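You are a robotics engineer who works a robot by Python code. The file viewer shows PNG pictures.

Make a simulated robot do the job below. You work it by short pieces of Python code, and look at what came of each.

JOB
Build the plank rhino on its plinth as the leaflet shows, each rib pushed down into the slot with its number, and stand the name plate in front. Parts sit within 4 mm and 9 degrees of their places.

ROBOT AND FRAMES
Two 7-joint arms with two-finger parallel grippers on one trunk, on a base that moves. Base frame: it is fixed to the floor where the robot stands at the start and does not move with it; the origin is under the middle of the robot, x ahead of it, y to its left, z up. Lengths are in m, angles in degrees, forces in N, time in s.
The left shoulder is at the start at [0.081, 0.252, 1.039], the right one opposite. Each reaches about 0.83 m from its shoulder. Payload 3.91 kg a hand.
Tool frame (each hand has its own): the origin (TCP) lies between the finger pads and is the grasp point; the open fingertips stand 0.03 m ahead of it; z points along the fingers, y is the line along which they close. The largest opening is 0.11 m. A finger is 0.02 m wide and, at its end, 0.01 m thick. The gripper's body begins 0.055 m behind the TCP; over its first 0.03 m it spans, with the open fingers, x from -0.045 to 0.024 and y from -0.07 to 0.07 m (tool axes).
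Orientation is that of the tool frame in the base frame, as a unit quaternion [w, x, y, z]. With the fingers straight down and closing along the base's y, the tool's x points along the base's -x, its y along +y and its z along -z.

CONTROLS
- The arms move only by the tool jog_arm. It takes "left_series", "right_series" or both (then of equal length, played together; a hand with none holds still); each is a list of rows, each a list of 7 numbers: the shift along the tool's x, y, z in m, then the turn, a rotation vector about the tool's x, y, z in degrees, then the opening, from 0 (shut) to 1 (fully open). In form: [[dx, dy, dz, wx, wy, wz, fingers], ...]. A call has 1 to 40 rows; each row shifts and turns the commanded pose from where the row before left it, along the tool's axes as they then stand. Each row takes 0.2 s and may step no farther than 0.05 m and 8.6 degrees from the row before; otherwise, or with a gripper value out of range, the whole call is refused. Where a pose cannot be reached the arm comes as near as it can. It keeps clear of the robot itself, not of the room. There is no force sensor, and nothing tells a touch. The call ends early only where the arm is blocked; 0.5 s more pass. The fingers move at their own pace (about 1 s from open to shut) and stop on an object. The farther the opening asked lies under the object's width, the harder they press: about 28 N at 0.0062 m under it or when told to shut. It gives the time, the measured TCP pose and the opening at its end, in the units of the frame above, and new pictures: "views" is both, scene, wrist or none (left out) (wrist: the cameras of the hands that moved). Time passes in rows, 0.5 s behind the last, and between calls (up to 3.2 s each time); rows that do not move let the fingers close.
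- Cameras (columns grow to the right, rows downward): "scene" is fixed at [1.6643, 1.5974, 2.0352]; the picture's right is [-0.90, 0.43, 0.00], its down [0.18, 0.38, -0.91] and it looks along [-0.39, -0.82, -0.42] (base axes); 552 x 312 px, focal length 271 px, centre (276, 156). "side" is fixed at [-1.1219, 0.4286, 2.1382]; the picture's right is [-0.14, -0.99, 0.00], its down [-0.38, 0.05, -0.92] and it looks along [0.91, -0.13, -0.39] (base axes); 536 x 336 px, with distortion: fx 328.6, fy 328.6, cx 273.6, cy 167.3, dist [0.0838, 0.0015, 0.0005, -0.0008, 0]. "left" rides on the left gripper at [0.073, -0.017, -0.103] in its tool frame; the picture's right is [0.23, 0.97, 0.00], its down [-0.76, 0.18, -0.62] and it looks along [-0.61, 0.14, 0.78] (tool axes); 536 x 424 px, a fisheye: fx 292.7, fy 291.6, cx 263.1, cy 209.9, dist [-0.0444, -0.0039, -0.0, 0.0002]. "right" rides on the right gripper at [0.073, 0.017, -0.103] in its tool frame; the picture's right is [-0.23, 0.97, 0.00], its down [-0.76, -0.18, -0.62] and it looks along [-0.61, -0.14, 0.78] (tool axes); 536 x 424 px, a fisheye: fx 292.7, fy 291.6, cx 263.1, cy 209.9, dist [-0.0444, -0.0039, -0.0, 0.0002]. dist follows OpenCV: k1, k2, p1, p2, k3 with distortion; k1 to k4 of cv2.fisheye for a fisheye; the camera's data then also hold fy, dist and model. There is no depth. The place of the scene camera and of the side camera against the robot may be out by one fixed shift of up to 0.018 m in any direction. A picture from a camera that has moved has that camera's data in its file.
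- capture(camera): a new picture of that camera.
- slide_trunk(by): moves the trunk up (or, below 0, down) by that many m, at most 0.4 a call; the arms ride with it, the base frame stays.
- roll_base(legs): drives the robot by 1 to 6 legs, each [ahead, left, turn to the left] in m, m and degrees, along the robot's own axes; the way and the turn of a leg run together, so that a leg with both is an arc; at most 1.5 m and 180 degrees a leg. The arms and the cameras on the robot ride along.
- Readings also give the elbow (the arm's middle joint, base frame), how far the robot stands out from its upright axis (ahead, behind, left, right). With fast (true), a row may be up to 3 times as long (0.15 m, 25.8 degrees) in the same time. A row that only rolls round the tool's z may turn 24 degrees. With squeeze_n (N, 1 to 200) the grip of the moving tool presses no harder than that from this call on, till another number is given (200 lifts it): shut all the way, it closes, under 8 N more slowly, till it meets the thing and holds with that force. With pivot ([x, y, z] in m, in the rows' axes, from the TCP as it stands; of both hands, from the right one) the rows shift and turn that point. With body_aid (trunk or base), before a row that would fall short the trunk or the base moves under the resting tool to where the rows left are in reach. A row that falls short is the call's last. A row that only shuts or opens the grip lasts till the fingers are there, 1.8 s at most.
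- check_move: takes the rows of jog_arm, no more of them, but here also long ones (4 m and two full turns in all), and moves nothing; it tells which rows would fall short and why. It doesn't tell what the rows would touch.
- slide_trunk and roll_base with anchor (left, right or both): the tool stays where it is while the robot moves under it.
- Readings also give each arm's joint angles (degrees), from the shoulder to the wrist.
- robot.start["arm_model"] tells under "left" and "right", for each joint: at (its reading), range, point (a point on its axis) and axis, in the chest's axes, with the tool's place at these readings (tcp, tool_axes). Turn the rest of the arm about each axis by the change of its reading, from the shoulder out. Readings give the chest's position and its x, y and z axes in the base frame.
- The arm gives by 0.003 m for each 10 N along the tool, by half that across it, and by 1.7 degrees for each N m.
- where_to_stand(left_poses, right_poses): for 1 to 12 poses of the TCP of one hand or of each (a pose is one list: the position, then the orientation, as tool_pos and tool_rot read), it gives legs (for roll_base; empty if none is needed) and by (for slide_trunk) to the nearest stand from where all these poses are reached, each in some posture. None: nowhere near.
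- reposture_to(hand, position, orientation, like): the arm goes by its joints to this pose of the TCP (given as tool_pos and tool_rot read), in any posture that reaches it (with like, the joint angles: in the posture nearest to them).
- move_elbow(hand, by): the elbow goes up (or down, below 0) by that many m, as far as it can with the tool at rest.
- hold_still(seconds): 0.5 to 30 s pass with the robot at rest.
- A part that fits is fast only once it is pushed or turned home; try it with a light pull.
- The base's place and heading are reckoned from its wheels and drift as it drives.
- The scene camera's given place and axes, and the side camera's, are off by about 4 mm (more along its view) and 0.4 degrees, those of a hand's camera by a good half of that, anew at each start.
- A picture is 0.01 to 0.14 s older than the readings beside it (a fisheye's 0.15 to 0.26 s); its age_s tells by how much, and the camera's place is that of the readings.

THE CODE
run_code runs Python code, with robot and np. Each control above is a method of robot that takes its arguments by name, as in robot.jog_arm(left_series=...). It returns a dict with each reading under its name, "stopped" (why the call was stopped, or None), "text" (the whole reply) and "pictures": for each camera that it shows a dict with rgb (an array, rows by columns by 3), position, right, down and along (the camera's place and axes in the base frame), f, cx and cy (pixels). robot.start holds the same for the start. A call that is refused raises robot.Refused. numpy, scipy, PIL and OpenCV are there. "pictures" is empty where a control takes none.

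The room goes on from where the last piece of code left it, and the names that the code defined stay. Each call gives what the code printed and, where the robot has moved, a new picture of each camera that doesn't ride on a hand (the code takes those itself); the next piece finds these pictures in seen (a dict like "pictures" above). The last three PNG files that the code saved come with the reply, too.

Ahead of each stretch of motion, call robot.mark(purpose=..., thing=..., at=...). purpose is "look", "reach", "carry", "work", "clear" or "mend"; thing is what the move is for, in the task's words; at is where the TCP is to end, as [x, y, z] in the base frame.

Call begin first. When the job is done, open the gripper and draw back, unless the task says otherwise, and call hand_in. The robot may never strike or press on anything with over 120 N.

Request:
begin()

```text
The code runs in /workdir/runs/start0.
t: 0.0
left_tool_pos: [0.3446, 0.4186, 1.0746]
left_tool_rot: [0.001, 0.0, 1.0, 0.0]
left_grip_width: 0.1099
left_joint angles: [44.5, 111.9, 17.8, 117.1, 123.4, -104.0, 32.7]
left_elbow: [0.0829, 0.5554, 1.1726]
right_tool_pos: [0.4796, 0.0517, 1.092]
right_tool_rot: [0.0, 0.0, 1.0, 0.0]
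right_grip_width: 0.1098
right_joint angles: [141.1, -2.0, -68.8, 70.5, -79.2, 114.6, -101.9]
right_elbow: [0.393, -0.2122, 1.1475]
trunk travel left (down, up): [-0.3, 0.214]
robot x, y, heading: [0.0007, -0.002, 0.3]
stands out: [0.525, 0.316, 0.636, 0.313]
chest position: [0.0637, -0.0004, 1.0503]
chest axes: [[0.8328, 0.0, -0.5536], [0.0, 1.0, 0.0], [0.5536, 0.0, 0.8328]]
at 0 s; pictures: scene, side
```

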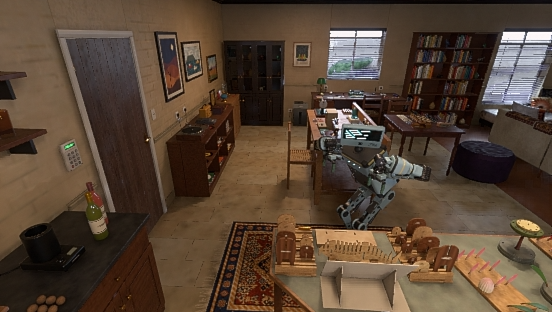

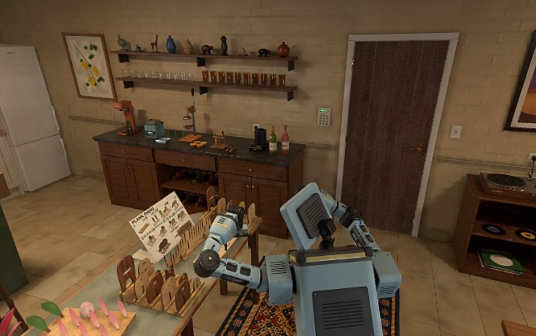

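```python
from PIL import Image
import cv2, json
print(robot.start.keys())
for k,v in robot.start.items():
    if k not in('pictures',): print(k, v)
P={}
for c in ['scene','side','left','right']:
    r=robot.capture(camera=c)
    p=r['pictures'][c]; P[c]=p
    print(c,{k:v for k,v in p.items() if k!='rgb'})
def up(img,box,s,name):
    x0,y0,x1,y1=box
    im=cv2.resize(img[y0:y1,x0:x1],None,fx=s,fy=s,interpolation=cv2.INTER_CUBIC)
    Image.fromarray(im).save(name)
up(P['scene']['rgb'],(250,190,552,312),4,'a.png')
up(P['side']['rgb'],(60,170,290,336),5,'b.png')
Image.fromarray(np.hstack([P['left']['rgb'],P['right']['rgb']])).save('c.png')
```

```text
dict_keys(['stopped', 'text', 't', 'left_tool_pos', 'left_tool_rot', 'left_grip_width', 'left_joint angles', 'left_elbow', 'right_tool_pos', 'right_tool_rot', 'right_grip_width', 'right_joint angles', 'right_elbow', 'trunk travel left (down, up)', 'robot x, y, heading', 'stands out', 'chest position', 'chest axes', 'pictures', 'arm_model'])
stopped None
text t: 0.0
left_tool_pos: [0.3446, 0.4186, 1.0746]
left_tool_rot: [0.001, 0.0, 1.0, 0.0]
left_grip_width: 0.1099
left_joint angles: [44.5, 111.9, 17.8, 117.1, 123.4, -104.0, 32.7]
left_elbow: [0.0829, 0.5554, 1.1726]
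right_tool_pos: [0.4796, 0.0517, 1.092]
right_tool_rot: [0.0, 0.0, 1.0, 0.0]
right_grip_width: 0.1098
right_joint angles: [141.1, -2.0, -68.8, 70.5, -79.2, 114.6, -101.9]
right_elbow: [0.393, -0.2122, 1.1475]
trunk travel left (down, up): [-0.3, 0.214]
robot x, y, heading: [0.0007, -0.002, 0.3]
stands out: [0.525, 0.316, 0.636, 0.313]
chest position: [0.0637, -0.0004, 1.0503]
chest axes: [[0.8328, 0.0, -0.5536], [0.0, 1.0, 0.0], [0.5536, 0.0, 0.8328]]
t 0.0
left_tool_pos [0.3446, 0.4186, 1.0746]
left_tool_rot [0.001, 0.0, 1.0, 0.0]
left_grip_width 0.1099
left_joint angles [44.5, 111.9, 17.8, 117.1, 123.4, -104.0, 32.7]
left_elbow [0.0829, 0.5554, 1.1726]
right_tool_pos [0.4796, 0.0517, 1.092]
right_tool_rot [0.0, 0.0, 1.0, 0.0]
right_grip_width 0.1098
right_joint angles [141.1, -2.0, -68.8, 70.5, -79.2, 114.6, -101.9]
right_elbow [0.393, -0.2122, 1.1475]
trunk travel left (down, up) [-0.3, 0.214]
robot x, y, heading [0.0007, -0.002, 0.3]
stands out [0.525, 0.316, 0.636, 0.313]
chest position [0.0637, -0.0004, 1.0503]
chest axes [[0.8328, 0.0, -0.5536], [0.0, 1.0, 0.0], [0.5536, 0.0, 0.8328]]
arm_model {'left': {'at': [44.54, 111.89, 17.77, 117.1, 123.44, -103.97, 32.67], 'range': [[-66.0, 170.0], [-23.0, 147.0], [-147.0, 147.0], [2.0, 144.0], [-164.0, 164.0], [-115.0, 115.0], [-172.0, 172.0]], 'point': [[0.02, 0.182, 0.0], [0.02, 0.252, 0.0], [-0.0061, 0.3446, 0.0265], [-0.0526, 0.5574, 0.1145], [0.0007, 0.5291, 0.1977], [0.1149, 0.4197, 0.3342], [0.1453, 0.4196, 0.2884]], 'axis': [[0.0, -1.0, 0.0], [0.7127, 0.0, 0.7014], [0.2616, -0.9279, -0.2658], [0.8373, 0.3551, -0.4158], [-0.5466, 0.524, -0.6532], [-0.4496, -0.8417, -0.2989], [-0.5536, 0.0, 0.8328]], 'slides': [False, False, False, False, False, False, False], 'tcp': [0.22, 0.4196, 0.176], 'tool_axes': [[-0.8328, 0.0001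, -0.5536], [0.0001, 1.0, 0.0], [0.5536, 0.0, -0.8328]]}, 'right': {'at': [141.07, -1.97, -68.8, 70.51, -79.23, 114.59, -101.88], 'range': [[-66.0, 170.0], [-23.0, 147.0], [-147.0, 147.0], [2.0, 144.0], [-164.0, 164.0], [-115.0, 115.0], [-172.0, 172.0]], 'point': [[0.02, -0.182, 0.0], [0.02, -0.252, 0.0], [0.0827, -0.2486, 0.0776], [0.2199, -0.2126, 0.2648], [0.2334, -0.1335, 0.329], [0.2178, 0.0524, 0.423], [0.2482, 0.0524, 0.3773]], 'axis': [[0.0, -1.0, 0.0], [0.7779, 0.0, -0.6283], [0.628, 0.0344, 0.7775], [-0.7174, -0.3615, 0.5955], [-0.0748, 0.8899, 0.4501], [-0.8145, 0.2059, -0.5424], [0.5543, 0.0, -0.8323]], 'slides': [False, False, False, False, False, False, False], 'tcp': [0.3231, 0.0524, 0.2649], 'tool_axes': [[-0.8323, 0.0, -0.5543], [0.0, 1.0, -0.0001], [0.5543, 0.0, -0.8323]]}}
scene {'position': array([1.6643, 1.5974, 2.0352]), 'right': array([-0.9033,  0.4291,  0.    ]), 'down': array([ 0.1783,  0.3755, -0.9095]), 'along': array([-0.3902, -0.8215, -0.4157]), 'f': 270.6, 'cx': 276.0, 'cy': 156.0, 'age_s': 0.088}
side {'position': array([-1.1219,  0.4286,  2.1382]), 'right': array([-0.1403, -0.9901,  0.    ]), 'down': array([-0.3849,  0.0545, -0.9214]), 'along': array([ 0.9123, -0.1292, -0.3887]), 'f': 328.6, 'cx': 273.6, 'cy': 167.3, 'fy': 328.6, 'dist': array([ 0.0838,  0.0015,  0.0005, -0.0008,  0.    ]), 'model': 'radial', 'age_s': 0.113}
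left {'position': array([0.2726, 0.4038, 1.1767]), 'right': array([-2.276e-01,  9.738e-01, -5.000e-04]), 'down': array([0.7606, 0.1782, 0.6242]), 'along': array([ 0.608 ,  0.1417, -0.7812]), 'f': 292.7, 'cx': 263.1, 'cy': 209.9, 'fy': 291.6, 'dist': array([-0.0444, -0.0039, -0.    ,  0.0002]), 'model': 'fisheye', 'age_s': 0.223}
right {'position': array([0.4069, 0.0691, 1.1957]), 'right': array([2.275e-01, 9.738e-01, 2.000e-04]), 'down': array([ 0.7602, -0.1777,  0.6249]), 'along': array([ 0.6087, -0.142 , -0.7807]), 'f': 292.7, 'cx': 263.1, 'cy': 209.9, 'fy': 291.6, 'dist': array([-0.0444, -0.0039, -0.    ,  0.0002]), 'model': 'fisheye', 'age_s': 0.173}
at 0 s; pictures: a.png, b.png, c.png
```

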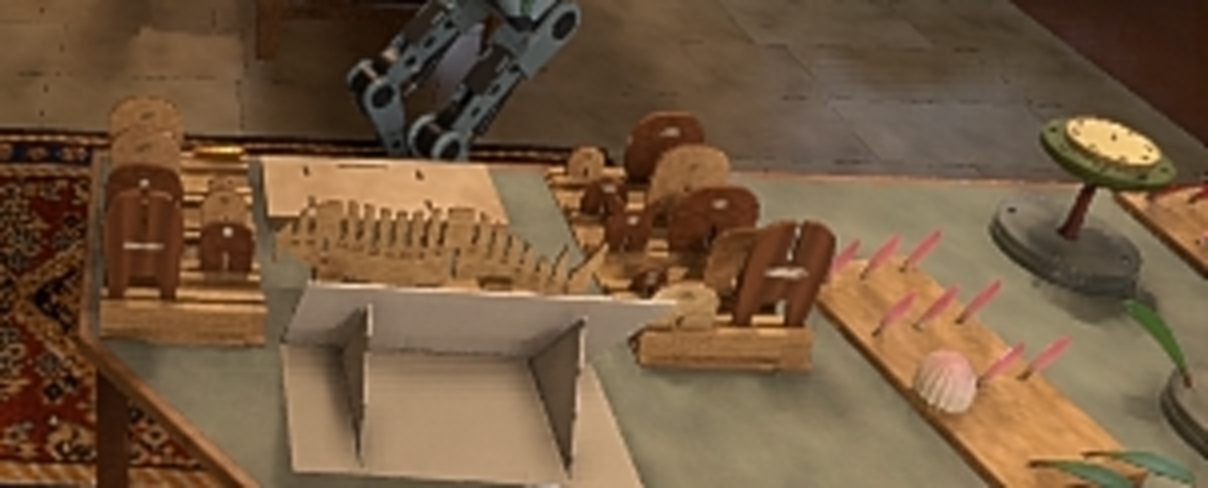

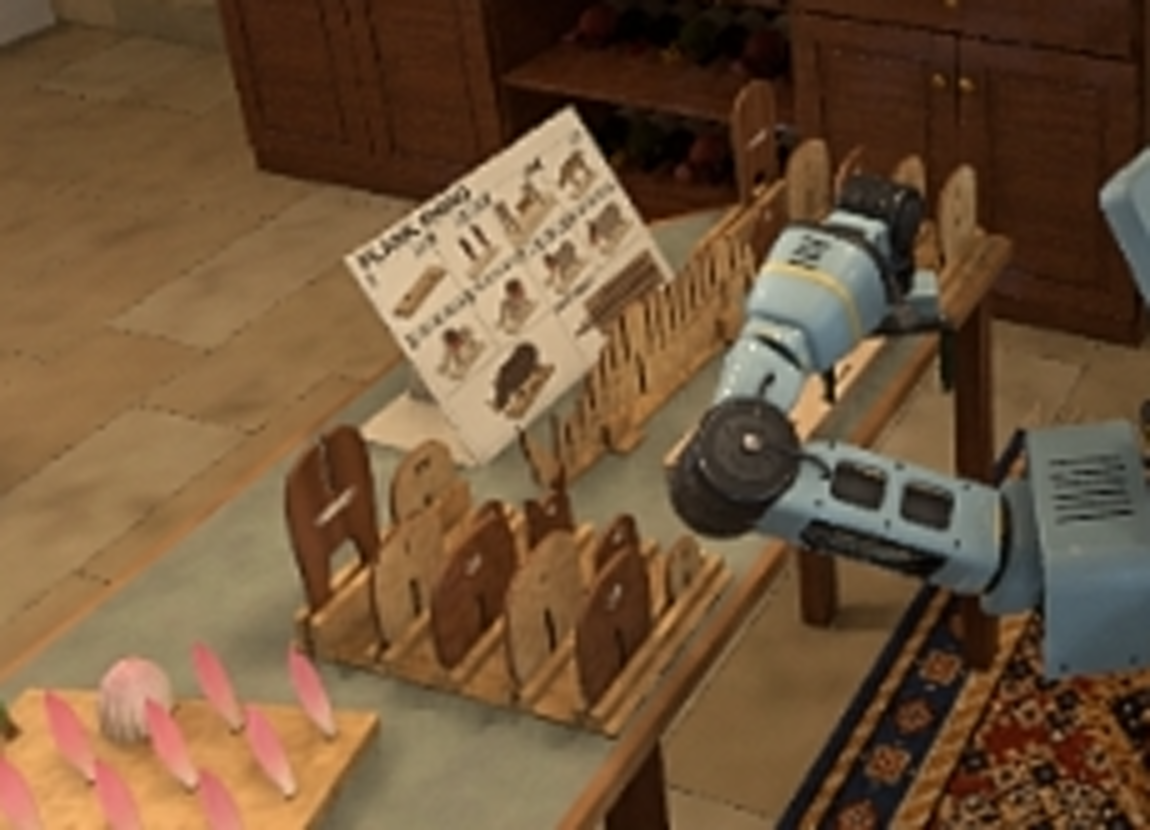

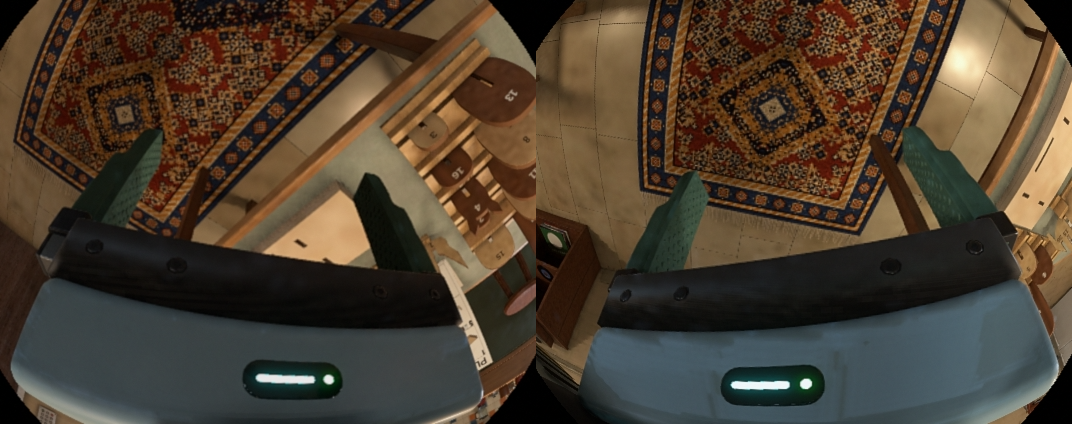

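```python
from scipy.spatial.transform import Rotation as Rot
def Kmat(p): return np.array([[p['f'],0,p['cx']],[0,p.get('fy',p['f']),p['cy']],[0,0,1.]])
def Rc(p): return np.array([p['right'],p['down'],p['along']])
def ray(p,uv):
    uv=np.array(uv,float).reshape(-1,1,2)
    m=p.get('model')
    if m=='fisheye': n=cv2.fisheye.undistortPoints(uv,Kmat(p),np.array(p['dist'],float).reshape(4,1))
    elif m: n=cv2.undistortPoints(uv,Kmat(p),np.array(p['dist'],float))
    else: n=cv2.undistortPoints(uv,Kmat(p),None)
    n=n.reshape(-1,2); d=np.c_[n,np.ones(len(n))]@Rc(p)
    d/=np.linalg.norm(d,axis=1,keepdims=True)
    return d if len(d)>1 else d[0]
def proj(p,X):
    X=np.array(X,float).reshape(-1,3)
    c=(X-p['position'])@Rc(p).T
    m=p.get('model')
    if m=='fisheye':
        r=np.hypot(c[:,0],c[:,1])+1e-12; th=np.arctan2(r,c[:,2]); k=p['dist']
        td=th*(1+k[0]*th**2+k[1]*th**4+k[2]*th**6+k[3]*th**8)
        uv=np.c_[p['f']*td*c[:,0]/r+p['cx'],p['fy']*td*c[:,1]/r+p['cy']]
    else:
        uv=cv2.projectPoints(c,np.zeros(3),np.zeros(3),Kmat(p),np.array(p['dist'],float) if m else None)[0].reshape(-1,2)
    return uv if len(uv)>1 else uv[0]
def onplane(p,uv,z=None,n=None,d0=None):
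    d=ray(p,uv); o=p['position']
    if n is None: n=np.array([0,0,1.]); d0=z
    t=(d0-o@n)/(d@n)
    return o+(d.T*t).T
def tri(obs):
    A=np.zeros((3,3));b=np.zeros(3)
    for p,uv in obs:
        d=ray(p,uv);M=np.eye(3)-np.outer(d,d);A+=M;b+=M@p['position']
    X=np.linalg.solve(A,b)
    return X,[np.round(proj(p,X)-uv,1) for p,uv in obs]
np.set_printoptions(precision=4,suppress=True,linewidth=150)
A=lambda x,y:(250+x/4-0.375,190+y/4-0.375)
B=lambda x,y:(60+x/5-0.4,170+y/5-0.4)
S,D=P['scene'],P['side']
print('table corner',tri([(S,A(92,152)),(D,B(1008,240))]))
print('leaflet top L',tri([(S,A(675,302)),(D,B(345,258))]))
print('leaflet top R',tri([(S,A(312,285)),(D,B(570,105))]))
print('leg top left rack',tri([(S,A(795,222)),(D,B(328,430))]))
print('rib13 top',tri([(S,A(668,113)),(D,B(620,548))]))
print('rack corner',tri([(S,A(548,168)),(D,B(722,560))]))
print('plinth corner',tri([(S,A(507,222)),(D,B(668,460))]))
print('shell',tri([(S,A(945,380)),(D,B(137,697))]))
```

```text
table corner (array([1.0405, 0.2217, 0.8007]), [array([-0.5, -0.6]), array([-0.5,  0.5])])
leaflet top L (array([0.6871, 1.0452, 1.0705]), [array([-1. , -0.6]), array([-0.8,  0.3])])
leaflet top R (array([1.0468, 0.8422, 1.0726]), [array([-1.5, -1.5]), array([-1.2,  0.8])])
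leg top left rack (array([0.4002, 0.9976, 1.0365]), [array([-1.6, -0.7]), array([-1.6,  0.5])])
rib13 top (array([0.2555, 0.7016, 0.9617]), [array([-1.8, -1.1]), array([-2.3,  1.4])])
rack corner (array([0.3825, 0.6129, 0.825 ]), [array([-0.8, -0.6]), array([-1. ,  0.7])])
plinth corner (array([0.5483, 0.6862, 0.8369]), [array([-1.1, -0.9]), array([-1.2,  0.8])])
shell (array([0.2626, 1.1587, 0.851 ]), [array([-1.5, -0.6]), array([-1.5,  0.4])])
at 0 s; pictures: none, as the robot has not moved
```

```python
def rect(p,O,U,V,ur,vr,res):
    us=np.arange(ur[0],ur[1],res);vs=np.arange(vr[1],vr[0],-res)
    uu,vv=np.meshgrid(us,vs)
    X=np.array(O)+uu[...,None]*np.array(U)+vv[...,None]*np.array(V)
    uv=proj(p,X.reshape(-1,3)).reshape(uu.shape+(2,)).astype(np.float32)
    return cv2.remap(p['rgb'],uv[...,0],uv[...,1],cv2.INTER_CUBIC)
def grid(im,ur,vr,res,step=0.1):
    im=im.copy()
    for u in np.arange(np.ceil(ur[0]/step)*step,ur[1],step):
        x=int((u-ur[0])/res); cv2.line(im,(x,0),(x,8),(0,255,255),1); cv2.putText(im,'%g'%round(u,3),(x+2,20),0,0.4,(0,255,255),1)
        for v in np.arange(np.ceil(vr[0]/step)*step,vr[1],step):
            y=int((vr[1]-v)/res); cv2.drawMarker(im,(x,y),(0,255,255),0,5)
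    for v in np.arange(np.ceil(vr[0]/step)*step,vr[1],step):
        y=int((vr[1]-v)/res); cv2.putText(im,'%g'%round(v,3),(2,y),0,0.4,(0,255,255),1)
    return im
ur=(-0.1,1.4);vr=(0.1,1.4)
for c,n in(('scene','a'),('side','b'),('left','c')):
    Image.fromarray(grid(rect(P[c],[0,0,0.80],[1,0,0],[0,1,0],ur,vr,0.0015),ur,vr,0.0015)).save(n+'.png')
```

```text
at 0 s; pictures: a.png, b.png, c.png
```

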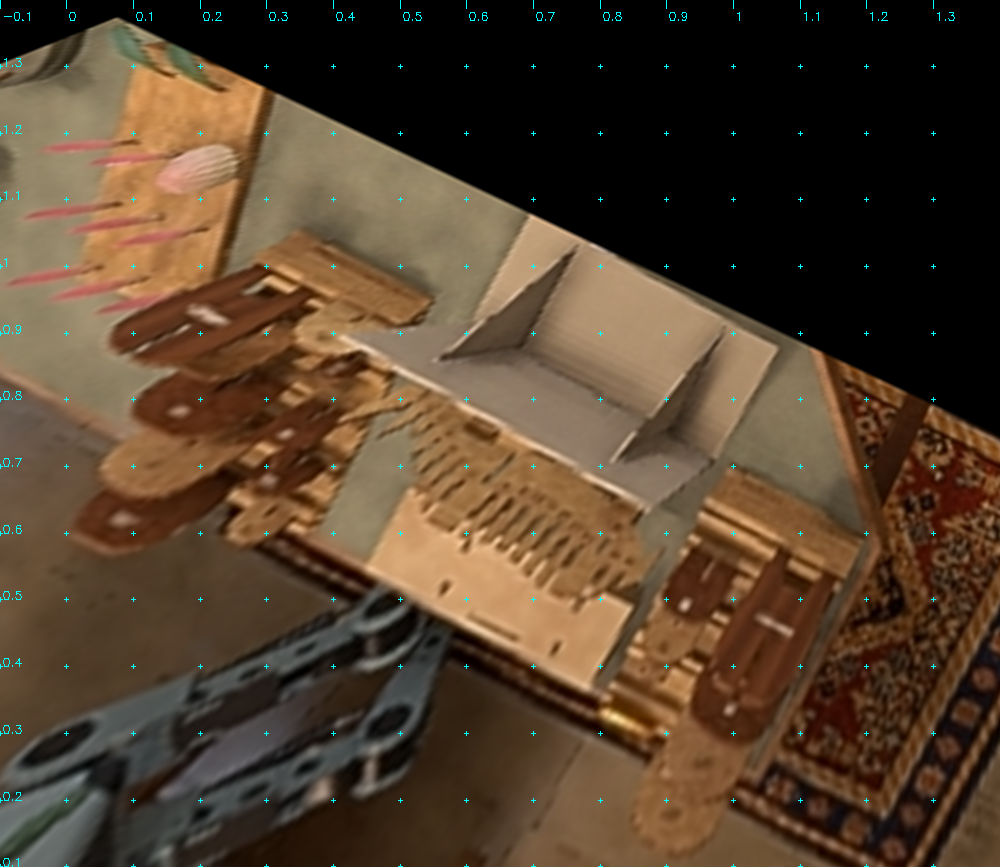

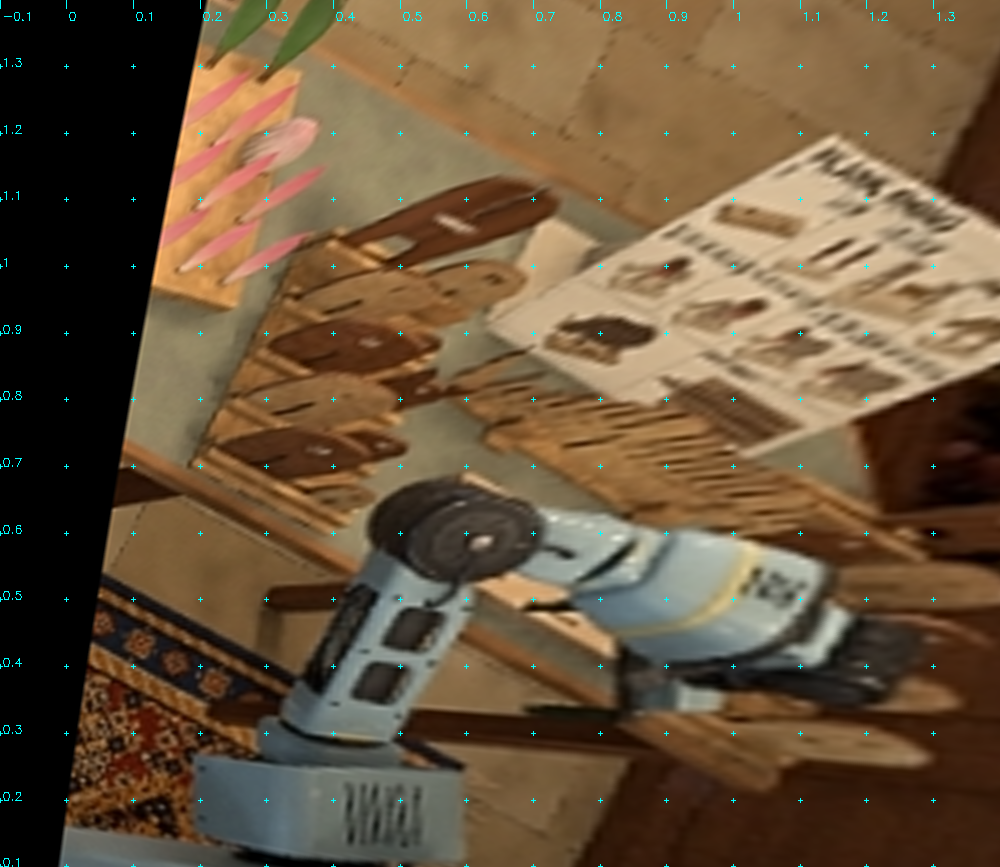

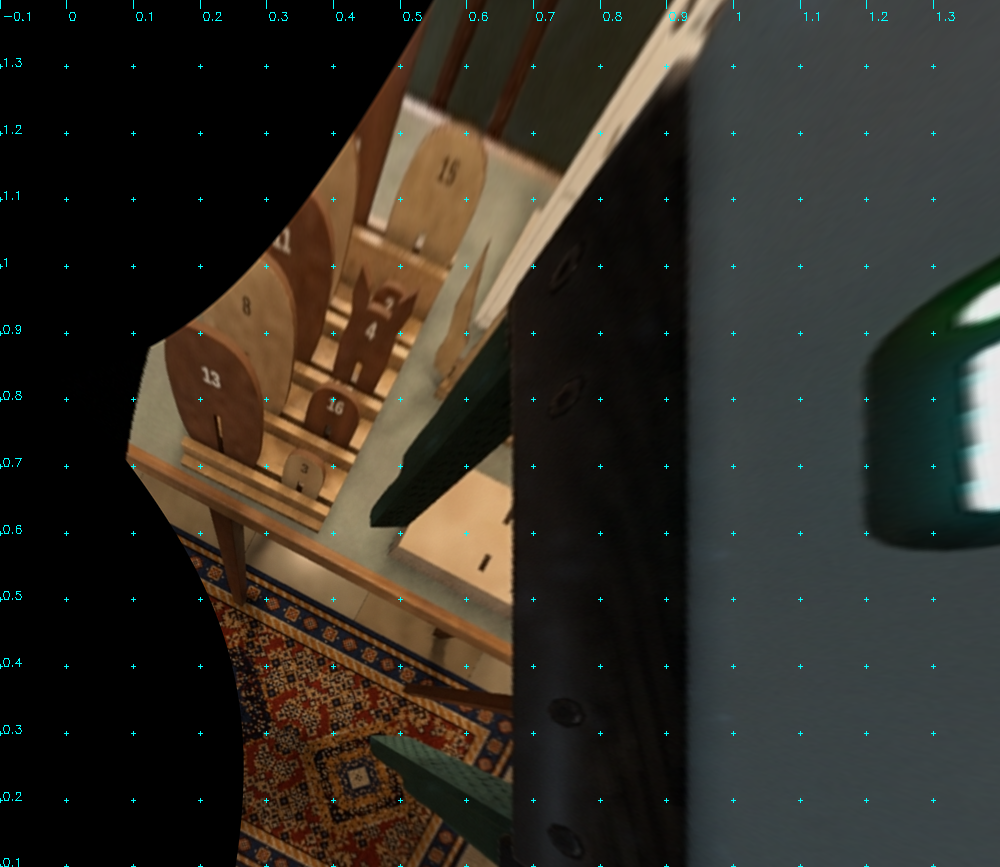

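```python
up(P['scene']['rgb'],(290,100,450,260),6,'a.png')
up(P['side']['rgb'],(170,170,430,336),4,'b.png')
h=np.radians(61.3)
Vv=np.array([np.cos(h),np.sin(h),0]);Uu=np.array([np.sin(h),-np.cos(h),0]);Zz=np.array([0,0,1.])
OT=np.array([0.65,0.43,0])
toT=lambda X:np.array([(np.array(X)-OT)@Uu,(np.array(X)-OT)@Vv,X[2]])
toW=lambda t:OT+t[0]*Uu+t[1]*Vv+t[2]*Zz
for n,X in dict(corner=[1.0405,0.2217,0.8],ltl=[0.6871,1.0452,1.07],ltr=[1.0468,0.8422,1.07],leg=[0.4,0.9976,1.036],r13=[0.2555,0.7016,0.96],rack=[0.3825,0.6129,0.825],pl=[0.5483,0.6862,0.837],rob=[0,0,0]).items(): print(n,toT(X))
print('right leg',toT(tri([(S,A(143,192)),(D,B(755,83))])[0]))
def quat(R):
    q=Rot.from_matrix(R).as_quat(); return [float(q[3]),float(q[0]),float(q[1]),float(q[2])]
def Rq(q): return Rot.from_quat([q[1],q[2],q[3],q[0]]).as_matrix()
def Rdown(xdir):
    x=np.array(xdir,float);x/=np.linalg.norm(x);z=np.array([0,0,-1.]);return np.c_[x,np.cross(z,x),z]
def pose(t,R): return [float(a) for a in toW(t)]+quat(R)
L=[pose([-0.49,0.38,1.02],Rdown(Uu)),pose([-0.49,0.05,0.95],Rdown(Uu)),pose([-0.34,0.38,0.9],Rdown(Uu)),pose([0.15,0.12,1.1],Rdown(-Vv)),pose([-0.15,0.12,1.1],Rdown(-Vv))]
R_=[pose([0.38,0.38,1.02],Rdown(-Uu)),pose([0.38,0.05,0.95],Rdown(-Uu)),pose([0.25,0.38,0.9],Rdown(-Uu)),pose([0.15,0.12,1.1],Rdown(-Vv)),pose([-0.15,0.12,1.1],Rdown(-Vv))]
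print(robot.where_to_stand(left_poses=L,right_poses=R_)['text'])
print(robot.where_to_stand(left_poses=L)['text'])
print(robot.where_to_stand(right_poses=R_)['text'])
```

```text
corner [0.4426 0.0048 0.8   ]
ltl [-0.2629  0.5574  1.07  ]
ltr [0.1501 0.5521 1.07  ]
leg [-0.4919  0.3778  1.036 ]
r13 [-0.4765  0.0488  0.96  ]
rack [-0.3225  0.032   0.825 ]
pl [-0.2122  0.1759  0.837 ]
rob [-0.3636 -0.6893  0.    ]
right leg [0.3497 0.3744 1.0446]
legs: None
by: None
legs: [[0.3, 0.225, 0.0]]
by: 0.1
legs: [[0.45, 0.225, 0.0], [0.0, 0.0, 90.0]]
by: 0.1
at 0 s; pictures: scene, side, a.png, b.png
```

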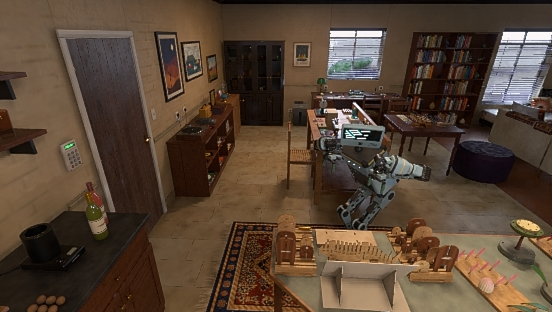

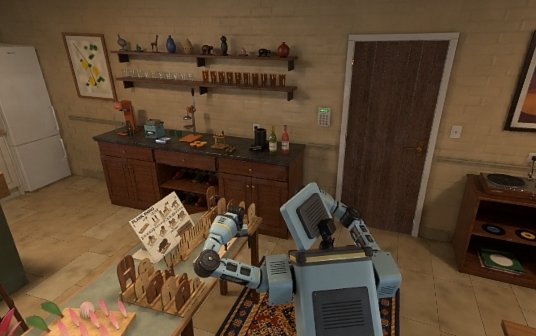

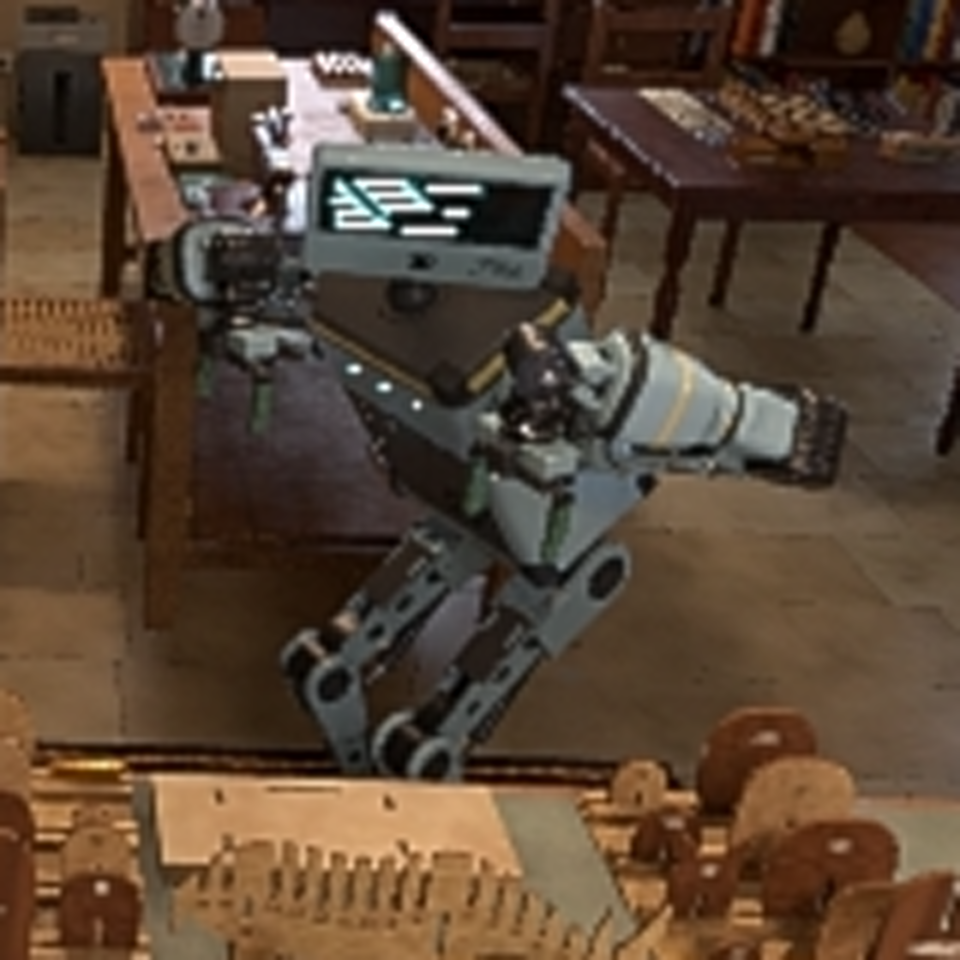

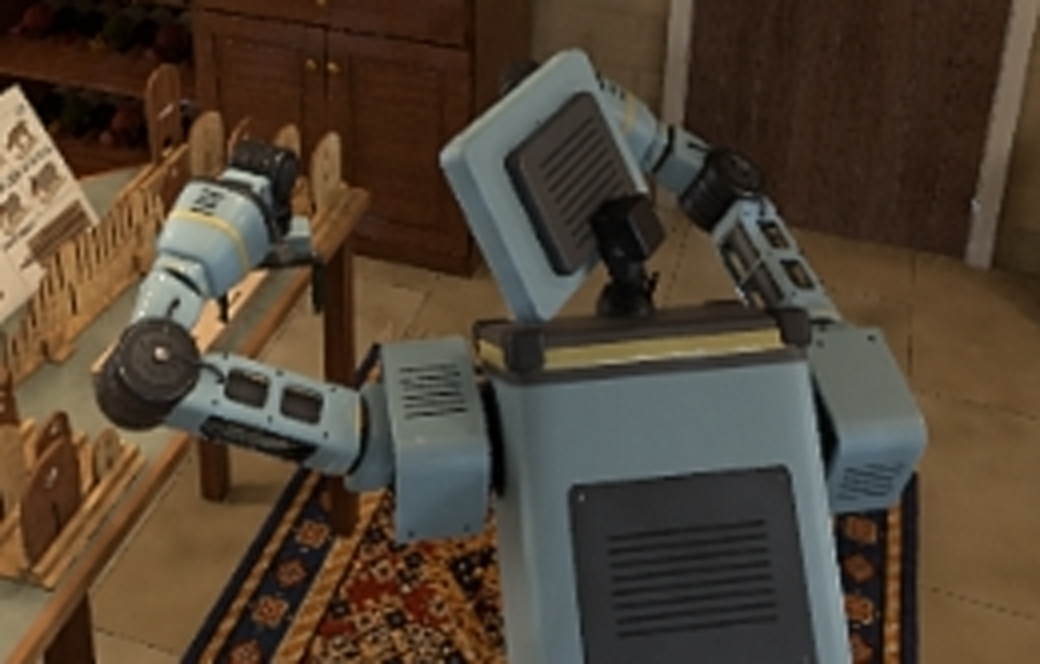

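```python
from scipy.optimize import least_squares
AM=robot.start['arm_model']
def rodr(a,t):
    a=np.array(a)/np.linalg.norm(a);K=np.array([[0,-a[2],a[1]],[a[2],0,-a[0]],[-a[1],a[0],0]]);return np.eye(3)+np.sin(t)*K+(1-np.cos(t))*K@K
def fk(hand,q,pts=False):
    m=AM[hand];R=np.eye(3);t=np.zeros(3);J=[];ax=[]
    for i in range(7):
        p=np.array(m['point'][i]);J.append(R@p+t);ax.append(R@np.array(m['axis'][i]))
        Ri=rodr(m['axis'][i],np.radians(q[i]-m['at'][i]))
        t=t+R@(p-Ri@p);R=R@Ri
    X=R@np.array(m['tcp'])+t;Rt=R@np.array(m['tool_axes']).T
    return (X,Rt,np.array(J),np.array(ax)) if pts else (X,Rt)
st=robot.start
Cp=np.array(st['chest position']);CR=np.array(st['chest axes']).T
for hd in('left','right'):
    X,R,J,_=fk(hd,st[hd+'_joint angles'],True);print(Cp+CR@X,quat(CR@R));print(Cp+J@CR.T)
def ik(hand,X,R,q0,iters=80):
    lim=np.array(AM[hand]['range']);q=np.array(q0,float);mid=lim.mean(1);half=(lim[:,1]-lim[:,0])/2
    for i in range(iters):
        x,r,J,ax=fk(hand,q,True)
        e=np.r_[X-x,0.2*Rot.from_matrix(R@r.T).as_rotvec()]
        Jm=np.r_[np.cross(ax,x-J).T,0.2*ax.T]
        Ji=Jm.T@np.linalg.inv(Jm@Jm.T+1e-4*np.eye(6))
        s=(q-mid)/half
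        dq=Ji@e+(np.eye(7)-Ji@Jm)@(-0.15*s**5)*(i<iters-15)
        dq*=min(1,0.3/np.abs(dq).max()) if np.abs(dq).max()>0 else 1
        q=np.clip(q+np.degrees(dq),lim[:,0],lim[:,1])
    x,r=fk(hand,q);e=np.r_[X-x,0.2*Rot.from_matrix(R@r.T).as_rotvec()]
    return q,np.linalg.norm(e),(half-np.abs(q-mid)).min()
# robot frame: x=v, y=-u
for d in (0.22,0.28,0.34):
  for dz in (0.1,0.2):
    print('d',d,'dz',dz)
    C=Cp+[0,0,dz]
    for t,xd in [([-0.45,0.38,1.02],[0,-1,0]),([-0.45,0.38,1.15],[0,-1,0]),([-0.45,0.05,0.95],[0,-1,0]),([-0.3,0.36,0.9],[0,-1,0]),([-0.3,0.05,0.87],[0,-1,0]),([0.19,0.11,1.1],[-1,0,0]),([0.19,0.11,1.2],[-1,0,0]),([-0.15,0.11,1.0],[-1,0,0]),([-0.15,0.11,1.2],[-1,0,0])]:
        X=CR.T@(np.array([t[1]+d,-t[0],t[2]])-C);R=CR.T@Rdown(xd)
        q,e,mg=ik('left',X,R,AM['left']['at'])
        print('  ',t,np.round(q),round(e,4),round(mg), (C+CR@fk('left',q,True)[2][3]).round(2))
```

```text
[0.3444 0.4193 1.0751] [-0.00014346664627802483, -0.00022092059773965437, 0.9999998317537603, 0.0005168209186176123]
[[0.0804 0.1816 1.0392]
 [0.0804 0.2516 1.0392]
 [0.0733 0.3442 1.0758]
 [0.0834 0.557  1.1748]
 [0.1738 0.5286 1.2146]
 [0.3445 0.4192 1.265 ]
 [0.3444 0.4192 1.21  ]]
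[0.4792 0.0522 1.0922] [0.0004092030054820423, -0.00046910281989971273, 0.9999997999152354, -0.00011253858835445279]
[[ 0.0804 -0.1824  1.0392]
 [ 0.0804 -0.2524  1.0392]
 [ 0.1755 -0.2489  1.0692]
 [ 0.3933 -0.2128  1.1492]
 [ 0.4401 -0.1337  1.1953]
 [ 0.479   0.0522  1.2822]
 [ 0.479   0.0522  1.2273]]
d 0.22 dz 0.1
   [-0.45, 0.38, 1.02] [-28. 131.  53.  69. 112. -83. 102.] 0.0 16 [0.29 0.49 1.24]
   [-0.45, 0.38, 1.15] [-19. 137.  56.  57. 115. -99.  97.] 0.0 10 [0.3  0.46 1.28]
   [-0.45, 0.05, 0.95] [ 74. 119. -54. 140.  97. -67. 118.] 0.0 4 [0.   0.56 1.26]
   [-0.3, 0.36, 0.9] [-39. 138.  54.  87. 105. -67. 128.] 0.0 9 [0.34 0.46 1.2 ]
   [-0.3, 0.05, 0.87] [ 43.  78. -29. 144.  67. -92. 157.] 0.0589 0 [0.12 0.57 1.06]
   [0.19, 0.11, 1.1] [-24. 147.  89. 107. 119. -76. 111.] 0.3181 0 [0.33 0.41 1.3 ]
   [0.19, 0.11, 1.2] [-11. 147.  90.  97. 134. -80. 100.] 0.3153 0 [0.29 0.41 1.35]
   [-0.15, 0.11, 1.0] [-24. 140.  68. 140. 107. -72.  93.] 0.0 4 [0.32 0.45 1.28]
   [-0.15, 0.11, 1.2] [ -1. 140.  79. 121. 138. -92.  77.] 0.0 7 [0.24 0.44 1.36]
d 0.22 dz 0.2
   [-0.45, 0.38, 1.02] [-37. 130.  50.  71. 111. -71. 103.] 0.0 17 [0.31 0.49 1.3 ]
   [-0.45, 0.38, 1.15] [-25. 131.  53.  68. 113. -87. 102.] 0.0 16 [0.29 0.49 1.35]
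   [-0.45, 0.05, 0.95] [ 66. 109. -66. 137.  77. -57. 126.] 0.0 7 [0.05 0.58 1.31]
   [-0.3, 0.36, 0.9] [-50. 142.  51.  82. 102. -57. 128.] 0.0 5 [0.36 0.44 1.25]
   [-0.3, 0.05, 0.87] [ 22.  61. -23. 142.  45. -93. 144.] 0.0 2 [0.07 0.54 1.07]
   [0.19, 0.11, 1.1] [-42. 147.  88. 113. 101. -80. 123.] 0.3371 0 [0.37 0.41 1.31]
   [0.19, 0.11, 1.2] [-24. 147.  89. 107. 119. -76. 111.] 0.3181 0 [0.33 0.41 1.4 ]
   [-0.15, 0.11, 1.0] [-39. 142.  61. 140.  85. -68. 100.] 0.0 4 [0.35 0.43 1.31]
   [-0.15, 0.11, 1.2] [-11. 138.  75. 133. 126. -80.  84.] 0.0 9 [0.27 0.45 1.42]
d 0.28 dz 0.1
   [-0.45, 0.38, 1.02] [-40. 142.  64.  44. 111. -89.  92.] 0.0 5 [0.35 0.43 1.21]
   [-0.45, 0.38, 1.15] [ -34.  147.   73.   19.  103. -106.   81.] 0.0656 0 [0.36 0.41 1.24]
   [-0.45, 0.05, 0.95] [ 56. 111. -34. 131.  98. -70. 120.] 0.0 13 [0.06 0.57 1.24]
   [-0.3, 0.36, 0.9] [-47. 145.  62.  68. 107. -72. 119.] 0.0 2 [0.37 0.42 1.17]
   [-0.3, 0.05, 0.87] [-24. 112.  35. 142.  77. -65. 161.] 0.0 2 [0.21 0.55 1.19]
   [0.19, 0.11, 1.1] [-29. 147.  89. 100. 116. -81. 105.] 0.3293 0 [0.34 0.41 1.27]
   [0.19, 0.11, 1.2] [-17. 147.  90.  91. 129. -85.  96.] 0.3311 0 [0.31 0.41 1.33]
   [-0.15, 0.11, 1.0] [-27. 140.  68. 129. 106. -74.  83.] 0.0 7 [0.32 0.44 1.27]
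   [-0.15, 0.11, 1.2] [ -7. 143.  77. 111. 133. -94.  71.] 0.0 4 [0.27 0.43 1.35]
d 0.28 dz 0.2
   [-0.45, 0.38, 1.02] [-48. 141.  61.  46. 112. -78.  93.] 0.0 6 [0.36 0.44 1.26]
   [-0.45, 0.38, 1.15] [-38. 143.  65.  41. 110. -92.  91.] 0.0 4 [0.35 0.43 1.32]
   [-0.45, 0.05, 0.95] [ 55.  99. -47. 128.  81. -65. 125.] 0.0 16 [0.09 0.58 1.28]
   [-0.3, 0.36, 0.9] [-58. 147.  63.  61. 103. -64. 117.] 0.0159 0 [0.37 0.41 1.22]
   [-0.3, 0.05, 0.87] [-48. 117.  40. 133.  60. -57. 168.] 0.0 4 [0.25 0.54 1.24]
   [0.19, 0.11, 1.1] [-45. 147.  88. 105. 100. -83. 114.] 0.3429 0 [0.37 0.41 1.3 ]
   [0.19, 0.11, 1.2] [-29. 147.  89. 100. 116. -81. 105.] 0.3293 0 [0.34 0.41 1.37]
   [-0.15, 0.11, 1.0] [-39. 143.  61. 129.  89. -67.  88.] 0.0 4 [0.35 0.43 1.31]
   [-0.15, 0.11, 1.2] [-16. 140.  73. 123. 122. -83.  77.] 0.0 7 [0.29 0.44 1.41]
d 0.34 dz 0.1
   [-0.45, 0.38, 1.02] [-49. 147.  68.   8. 110. -93.  77.] 0.1421 0 [0.37 0.41 1.17]
   [-0.45, 0.38, 1.15] [-32. 144.  55.  22. 120. -98.  84.] 0.1256 3 [0.35 0.43 1.24]
   [-0.45, 0.05, 0.95] [ 26. 110.  -6. 121. 101. -69. 119.] 0.0 23 [0.12 0.57 1.24]
   [-0.3, 0.36, 0.9] [-56. 147.  77.  43. 100. -81. 108.] 0.0935 0 [0.38 0.41 1.13]
   [-0.3, 0.05, 0.87] [-25. 121.  36. 130.  85. -60. 155.] 0.0 14 [0.25 0.53 1.21]
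   [0.19, 0.11, 1.1] [-33. 147.  89.  92. 113. -85.  98.] 0.3476 0 [0.35 0.41 1.26]
   [0.19, 0.11, 1.2] [-22. 147.  89.  83. 125. -89.  91.] 0.3534 0 [0.32 0.41 1.31]
   [-0.15, 0.11, 1.0] [-30. 143.  68. 117. 106. -76.  74.] 0.0 4 [0.34 0.43 1.25]
   [-0.15, 0.11, 1.2] [-12. 146.  76. 100. 128. -96.  64.] 0.0 1 [0.29 0.41 1.34]
d 0.34 dz 0.2
   [-0.45, 0.38, 1.02] [-60. 147.  73.   2. 108. -86.  72.] 0.1785 0 [0.37 0.41 1.21]
   [-0.45, 0.38, 1.15] [-43. 147.  65.  21. 111. -93.  84.] 0.0837 0 [0.37 0.41 1.3 ]
   [-0.45, 0.05, 0.95] [ 47.  84. -28. 118.  78. -80. 121.] 0.0 26 [0.12 0.58 1.2 ]
   [-0.3, 0.36, 0.9] [-66. 147.  76.  37.  99. -73. 105.] 0.1374 0 [0.37 0.41 1.18]
   [-0.3, 0.05, 0.87] [-46. 124.  40. 122.  71. -53. 161.] 0.0 11 [0.28 0.52 1.25]
   [0.19, 0.11, 1.1] [-46. 147.  88.  97.  99. -85. 105.] 0.357 0 [0.37 0.41 1.29]
   [0.19, 0.11, 1.2] [-33. 147.  89.  92. 113. -85.  98.] 0.3476 0 [0.35 0.41 1.36]
   [-0.15, 0.11, 1.0] [-41. 144.  63. 117.  93. -68.  78.] 0.0 3 [0.36 0.42 1.3 ]
   [-0.15, 0.11, 1.2] [-20. 143.  73. 111. 119. -86.  69.] 0.0 4 [0.32 0.43 1.4 ]
at 0 s; pictures: none, as the robot has not moved
```

```python
for hand,sg,q0 in(('right',-1,AM['right']['at']),('left',1,[120,20,-70,90,80,-100,50])):
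 for d,dz in ((0.24,0.1),(0.24,0.2),(0.28,0.2)):
    print(hand,'d',d,'dz',dz)
    C=Cp+[0,0,dz]
    for t,xd in [([-0.45,0.38,1.02],[0,-1,0]),([-0.45,0.38,1.15],[0,-1,0]),([-0.45,0.38,1.15],[0,1,0]),([-0.45,0.05,0.95],[0,-1,0]),([-0.45,0.05,0.95],[0,1,0]),([-0.3,0.36,0.9],[0,-1,0]),([-0.3,0.05,0.87],[0,-1,0]),([-0.3,0.05,0.87],[0,1,0]),([0.19,0.11,1.1],[-1,0,0]),([0.19,0.11,1.2],[-1,0,0]),([-0.15,0.11,1.0],[-1,0,0]),([-0.15,0.11,1.2],[-1,0,0])]:
        X=CR.T@(np.array([t[1]+d,-t[0]*sg,t[2]])-C);R=CR.T@Rdown([xd[0],xd[1]*sg,0])
        q,e,mg=ik(hand,X,R,q0)
        print('  ',t,xd,np.round(q),round(e,4),round(mg), (C+CR@fk(hand,q,True)[2][3]).round(2))
```

```text
right d 0.24 dz 0.1
   [-0.45, 0.38, 1.02] [0, -1, 0] [132.  50. -92.  62. -87.  97. -77.] 0.0 18 [ 0.32 -0.49  1.17]
   [-0.45, 0.38, 1.15] [0, -1, 0] [147.  42. -97.  48. -83. 108. -84.] 0.0 7 [ 0.33 -0.45  1.24]
   [-0.45, 0.38, 1.15] [0, 1, 0] [ 143.   42.  -87.   49.  -89.  111. -172.] 0.3178 0 [ 0.33 -0.45  1.23]
   [-0.45, 0.05, 0.95] [0, -1, 0] [ 85. 111. -60. 138. -86.  76. -60.] 0.0 6 [ 0.02 -0.57  1.21]
   [-0.45, 0.05, 0.95] [0, 1, 0] [ 101.  108.  -72.  138.  -88.   83. -172.] 0.2362 0 [ 0.01 -0.58  1.18]
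   [-0.3, 0.36, 0.9] [0, -1, 0] [119.  44. -92.  82. -92.  85. -52.] 0.0 30 [ 0.34 -0.46  1.12]
   [-0.3, 0.05, 0.87] [0, -1, 0] [  94.   81.  -80.  144. -110.   84.  -21.] 0.0367 0 [ 0.16 -0.58  1.1 ]
   [-0.3, 0.05, 0.87] [0, 1, 0] [ 121.   81. -109.  144. -110.   79. -172.] 0.1179 0 [ 0.16 -0.58  1.13]
   [0.19, 0.11, 1.1] [-1, 0, 0] [147. -19. -84.  77. -68.  93. -83.] 0.0 4 [ 0.36 -0.12  1.26]
   [0.19, 0.11, 1.2] [-1, 0, 0] [158. -21. -79.  64. -60. 102. -89.] 0.0 2 [ 0.33 -0.11  1.31]
   [-0.15, 0.11, 1.0] [-1, 0, 0] [133.  43. -88. 137. -80.  91. -86.] 0.0 7 [ 0.34 -0.46  1.18]
   [-0.15, 0.11, 1.2] [-1, 0, 0] [152.  38. -73. 118. -52. 108. -91.] 0.0 7 [ 0.32 -0.44  1.28]
right d 0.24 dz 0.2
   [-0.45, 0.38, 1.02] [0, -1, 0] [120.  51. -89.  64. -91.  87. -77.] 0.0 28 [ 0.31 -0.49  1.23]
   [-0.45, 0.38, 1.15] [0, -1, 0] [136.  49. -93.  60. -86.  99. -78.] 0.0 16 [ 0.32 -0.48  1.29]
   [-0.45, 0.38, 1.15] [0, 1, 0] [ 133.   49.  -87.   61.  -90.  101. -172.] 0.2998 0 [ 0.32 -0.48  1.28]
   [-0.45, 0.05, 0.95] [0, -1, 0] [  79.  104.  -74.  134. -103.   64.  -55.] 0.0 10 [ 0.05 -0.58  1.28]
   [-0.45, 0.05, 0.95] [0, 1, 0] [  12.  131.  -31.  135.  -97.   24. -172.] 0.1829 0 [ 0.18 -0.51  1.42]
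   [-0.3, 0.36, 0.9] [0, -1, 0] [108.  41. -91.  76. -99.  77. -54.] 0.0 38 [ 0.34 -0.45  1.17]
   [-0.3, 0.05, 0.87] [0, -1, 0] [  77.   74.  -84.  139. -128.   75.  -21.] 0.0 5 [ 0.16 -0.56  1.16]
   [-0.3, 0.05, 0.87] [0, 1, 0] [ 139.   61. -147.  140. -128.   53. -172.] 0.0623 0 [ 0.26 -0.54  1.26]
   [0.19, 0.11, 1.1] [-1, 0, 0] [135. -19. -91.  83. -78.  87. -79.] 0.0 4 [ 0.38 -0.12  1.3 ]
   [0.19, 0.11, 1.2] [-1, 0, 0] [147. -19. -84.  77. -68.  93. -83.] 0.0 4 [ 0.36 -0.12  1.36]
   [-0.15, 0.11, 1.0] [-1, 0, 0] [120.  43. -97. 137. -99.  86. -86.] 0.0 7 [ 0.34 -0.46  1.22]
   [-0.15, 0.11, 1.2] [-1, 0, 0] [143.  42. -79. 130. -64.  98. -88.] 0.0 14 [ 0.33 -0.45  1.33]
right d 0.28 dz 0.2
   [-0.45, 0.38, 1.02] [0, -1, 0] [121.  41. -90.  46. -90.  87. -85.] 0.0 28 [ 0.35 -0.45  1.23]
   [-0.45, 0.38, 1.15] [0, -1, 0] [135.  38. -94.  41. -87.  99. -87.] 0.0 16 [ 0.36 -0.43  1.29]
   [-0.45, 0.38, 1.15] [0, 1, 0] [ 133.   39.  -89.   42.  -90.  100. -172.] 0.3305 0 [ 0.35 -0.44  1.29]
   [-0.45, 0.05, 0.95] [0, -1, 0] [  82.   97.  -72.  128. -101.   69.  -56.] 0.0 16 [ 0.08 -0.59  1.25]
   [-0.45, 0.05, 0.95] [0, 1, 0] [  65.   98.  -56.  129. -100.   67. -172.] 0.2198 0 [ 0.08 -0.59  1.27]
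   [-0.3, 0.36, 0.9] [0, -1, 0] [109.  34. -91.  61. -97.  77. -62.] 0.0 38 [ 0.36 -0.41  1.16]
   [-0.3, 0.05, 0.87] [0, -1, 0] [  83.   71.  -85.  133. -123.   76.  -24.] 0.0 11 [ 0.19 -0.56  1.15]
   [-0.3, 0.05, 0.87] [0, 1, 0] [ 143.   55. -147.  133. -119.   47. -172.] 0.0811 0 [ 0.28 -0.51  1.28]
   [0.19, 0.11, 1.1] [-1, 0, 0] [135. -18. -92.  76. -79.  88. -86.] 0.0 5 [ 0.38 -0.12  1.3 ]
   [0.19, 0.11, 1.2] [-1, 0, 0] [146. -19. -86.  69. -69.  94. -90.] 0.0 4 [ 0.36 -0.12  1.36]
   [-0.15, 0.11, 1.0] [-1, 0, 0] [120.  42. -96. 129. -97.  85. -93.] 0.0 15 [ 0.35 -0.45  1.22]
   [-0.15, 0.11, 1.2] [-1, 0, 0] [143.  41. -82. 123. -67.  99. -95.] 0.0 16 [ 0.33 -0.45  1.33]
left d 0.24 dz 0.1
   [-0.45, 0.38, 1.02] [0, -1, 0] [129.  50. -86.  62.  89. -99. 102.] 0.0 16 [0.32 0.49 1.16]
   [-0.45, 0.38, 1.15] [0, -1, 0] [ 145.   42.  -91.   48.   93. -110.   96.] 0.0 5 [0.33 0.45 1.23]
   [-0.45, 0.38, 1.15] [0, 1, 0] [ 145.   42.  -91.   48.   93. -110.  -84.] 0.0 5 [0.33 0.45 1.23]
   [-0.45, 0.05, 0.95] [0, -1, 0] [ 81. 112. -56. 138.  95. -74. 119.] 0.0 6 [0.02 0.57 1.22]
   [-0.45, 0.05, 0.95] [0, 1, 0] [ 83. 112. -58. 138.  95. -75. -61.] 0.0 6 [0.02 0.57 1.22]
   [-0.3, 0.36, 0.9] [0, -1, 0] [114.  44. -84.  82.  83. -89. 127.] 0.0 26 [0.34 0.46 1.1 ]
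   [-0.3, 0.05, 0.87] [0, -1, 0] [ 80.  80. -66. 144.  70. -86. 158.] 0.0358 0 [0.15 0.57 1.09]
   [-0.3, 0.05, 0.87] [0, 1, 0] [ 90.  81. -76. 144.  70. -85. -21.] 0.0363 0 [0.15 0.58 1.1 ]
   [0.19, 0.11, 1.1] [-1, 0, 0] [145. -19. -82.  77. 109. -95.  98.] 0.0 4 [0.36 0.12 1.25]
   [0.19, 0.11, 1.2] [-1, 0, 0] [ 155.  -21.  -75.   64.  116. -104.   92.] 0.0 2 [0.33 0.11 1.3 ]
   [-0.15, 0.11, 1.0] [-1, 0, 0] [132.  43. -88. 137. 100. -91.  94.] 0.0 7 [0.34 0.46 1.18]
   [-0.15, 0.11, 1.2] [-1, 0, 0] [ 151.   38.  -72.  118.  127. -108.   89.] 0.0 7 [0.32 0.44 1.28]
left d 0.24 dz 0.2
   [-0.45, 0.38, 1.02] [0, -1, 0] [116.  50. -81.  64.  84. -90. 103.] 0.0 25 [0.31 0.49 1.21]
   [-0.45, 0.38, 1.15] [0, -1, 0] [ 133.   49.  -88.   60.   91. -101.  102.] 0.0 14 [0.32 0.48 1.28]
   [-0.45, 0.38, 1.15] [0, 1, 0] [ 133.   49.  -88.   60.   91. -101.  -78.] 0.0 14 [0.32 0.48 1.28]
   [-0.45, 0.05, 0.95] [0, -1, 0] [ 76. 104. -71. 134.  78. -63. 125.] 0.0 10 [0.05 0.58 1.29]
   [-0.45, 0.05, 0.95] [0, 1, 0] [ 76. 104. -71. 134.  78. -63. -55.] 0.0 10 [0.05 0.58 1.29]
   [-0.3, 0.36, 0.9] [0, -1, 0] [100.  41. -77.  76.  73. -83. 124.] 0.0 32 [0.33 0.45 1.14]
   [-0.3, 0.05, 0.87] [0, -1, 0] [ 50.  71. -53. 139.  51. -82. 153.] 0.0 5 [0.13 0.56 1.12]
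   [-0.3, 0.05, 0.87] [0, 1, 0] [ 74.  74. -80. 139.  52. -76. -21.] 0.0 5 [0.16 0.56 1.15]
   [0.19, 0.11, 1.1] [-1, 0, 0] [133. -19. -89.  83.  99. -89. 101.] 0.0 4 [0.38 0.12 1.29]
   [0.19, 0.11, 1.2] [-1, 0, 0] [145. -19. -82.  77. 109. -95.  98.] 0.0 4 [0.36 0.12 1.35]
   [-0.15, 0.11, 1.0] [-1, 0, 0] [118.  43. -95. 137.  81. -87.  94.] 0.0 7 [0.34 0.46 1.21]
   [-0.15, 0.11, 1.2] [-1, 0, 0] [142.  42. -78. 130. 116. -99.  92.] 0.0 14 [0.33 0.45 1.33]
left d 0.28 dz 0.2
   [-0.45, 0.38, 1.02] [0, -1, 0] [116.  40. -78.  46.  81. -91.  95.] 0.0 24 [0.35 0.44 1.21]
   [-0.45, 0.38, 1.15] [0, -1, 0] [ 132.   38.  -85.   41.   86. -101.   93.] 0.0 14 [0.36 0.43 1.28]
   [-0.45, 0.38, 1.15] [0, 1, 0] [ 132.   38.  -86.   41.   87. -101.  -87.] 0.0 14 [0.36 0.43 1.28]
   [-0.45, 0.05, 0.95] [0, -1, 0] [ 77.  97. -67. 128.  79. -68. 124.] 0.0 16 [0.08 0.59 1.26]
   [-0.45, 0.05, 0.95] [0, 1, 0] [ 79.  97. -69. 128.  79. -69. -56.] 0.0 16 [0.08 0.59 1.26]
   [-0.3, 0.36, 0.9] [0, -1, 0] [102.  33. -76.  61.  73. -83. 117.] 0.0 32 [0.36 0.41 1.14]
   [-0.3, 0.05, 0.87] [0, -1, 0] [ 58.  68. -56. 133.  55. -84. 150.] 0.0 11 [0.16 0.55 1.11]
   [-0.3, 0.05, 0.87] [0, 1, 0] [ 80.  71. -81. 133.  57. -76. -25.] 0.0 11 [0.18 0.56 1.15]
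   [0.19, 0.11, 1.1] [-1, 0, 0] [132. -18. -89.  76.  98. -90.  94.] 0.0 5 [0.38 0.12 1.28]
   [0.19, 0.11, 1.2] [-1, 0, 0] [143. -19. -83.  70. 108. -97.  91.] 0.0 4 [0.37 0.11 1.35]
   [-0.15, 0.11, 1.0] [-1, 0, 0] [118.  43. -94. 129.  82. -87.  87.] 0.0 15 [0.34 0.45 1.21]
   [-0.15, 0.11, 1.2] [-1, 0, 0] [142.  41. -81. 123. 113. -99.  85.] 0.0 16 [0.34 0.45 1.33]
at 0 s; pictures: none, as the robot has not moved
```

```python
robot.mark(purpose='reach',thing='plank rhino parts on the table',at=[0.345,0.419,1.265])
r=robot.slide_trunk(by=0.19);print(r['text'])
```

```text
t: 2.9
left_tool_pos: [0.3475, 0.4215, 1.2631]
left_tool_rot: [-0.002, 0.0, 1.0, -0.002]
left_grip_width: 0.1099
left_joint angles: [11.4, 122.1, 18.3, 108.4, 125.6, -93.2, 25.3]
left_elbow: [0.0596, 0.5274, 1.4187]
right_tool_pos: [0.4816, 0.0531, 1.2801]
right_tool_rot: [-0.001, 0.0, 1.0, -0.001]
right_grip_width: 0.1098
right_joint angles: [122.6, -5.6, -74.5, 54.7, -81.2, 111.8, -115.3]
right_elbow: [0.332, -0.187, 1.3534]
trunk travel left (down, up): [-0.49, 0.024]
robot x, y, heading: [0.0008, -0.002, 0.3]
stands out: [0.53, 0.28, 0.609, 0.312]
chest position: [0.0058, 0.0011, 1.2406]
chest axes: [[0.9731, -0.0001, -0.2304], [0.0001, 1.0, -0.0003], [0.2304, 0.0002, 0.9731]]
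at 3 s; pictures: scene, side
```

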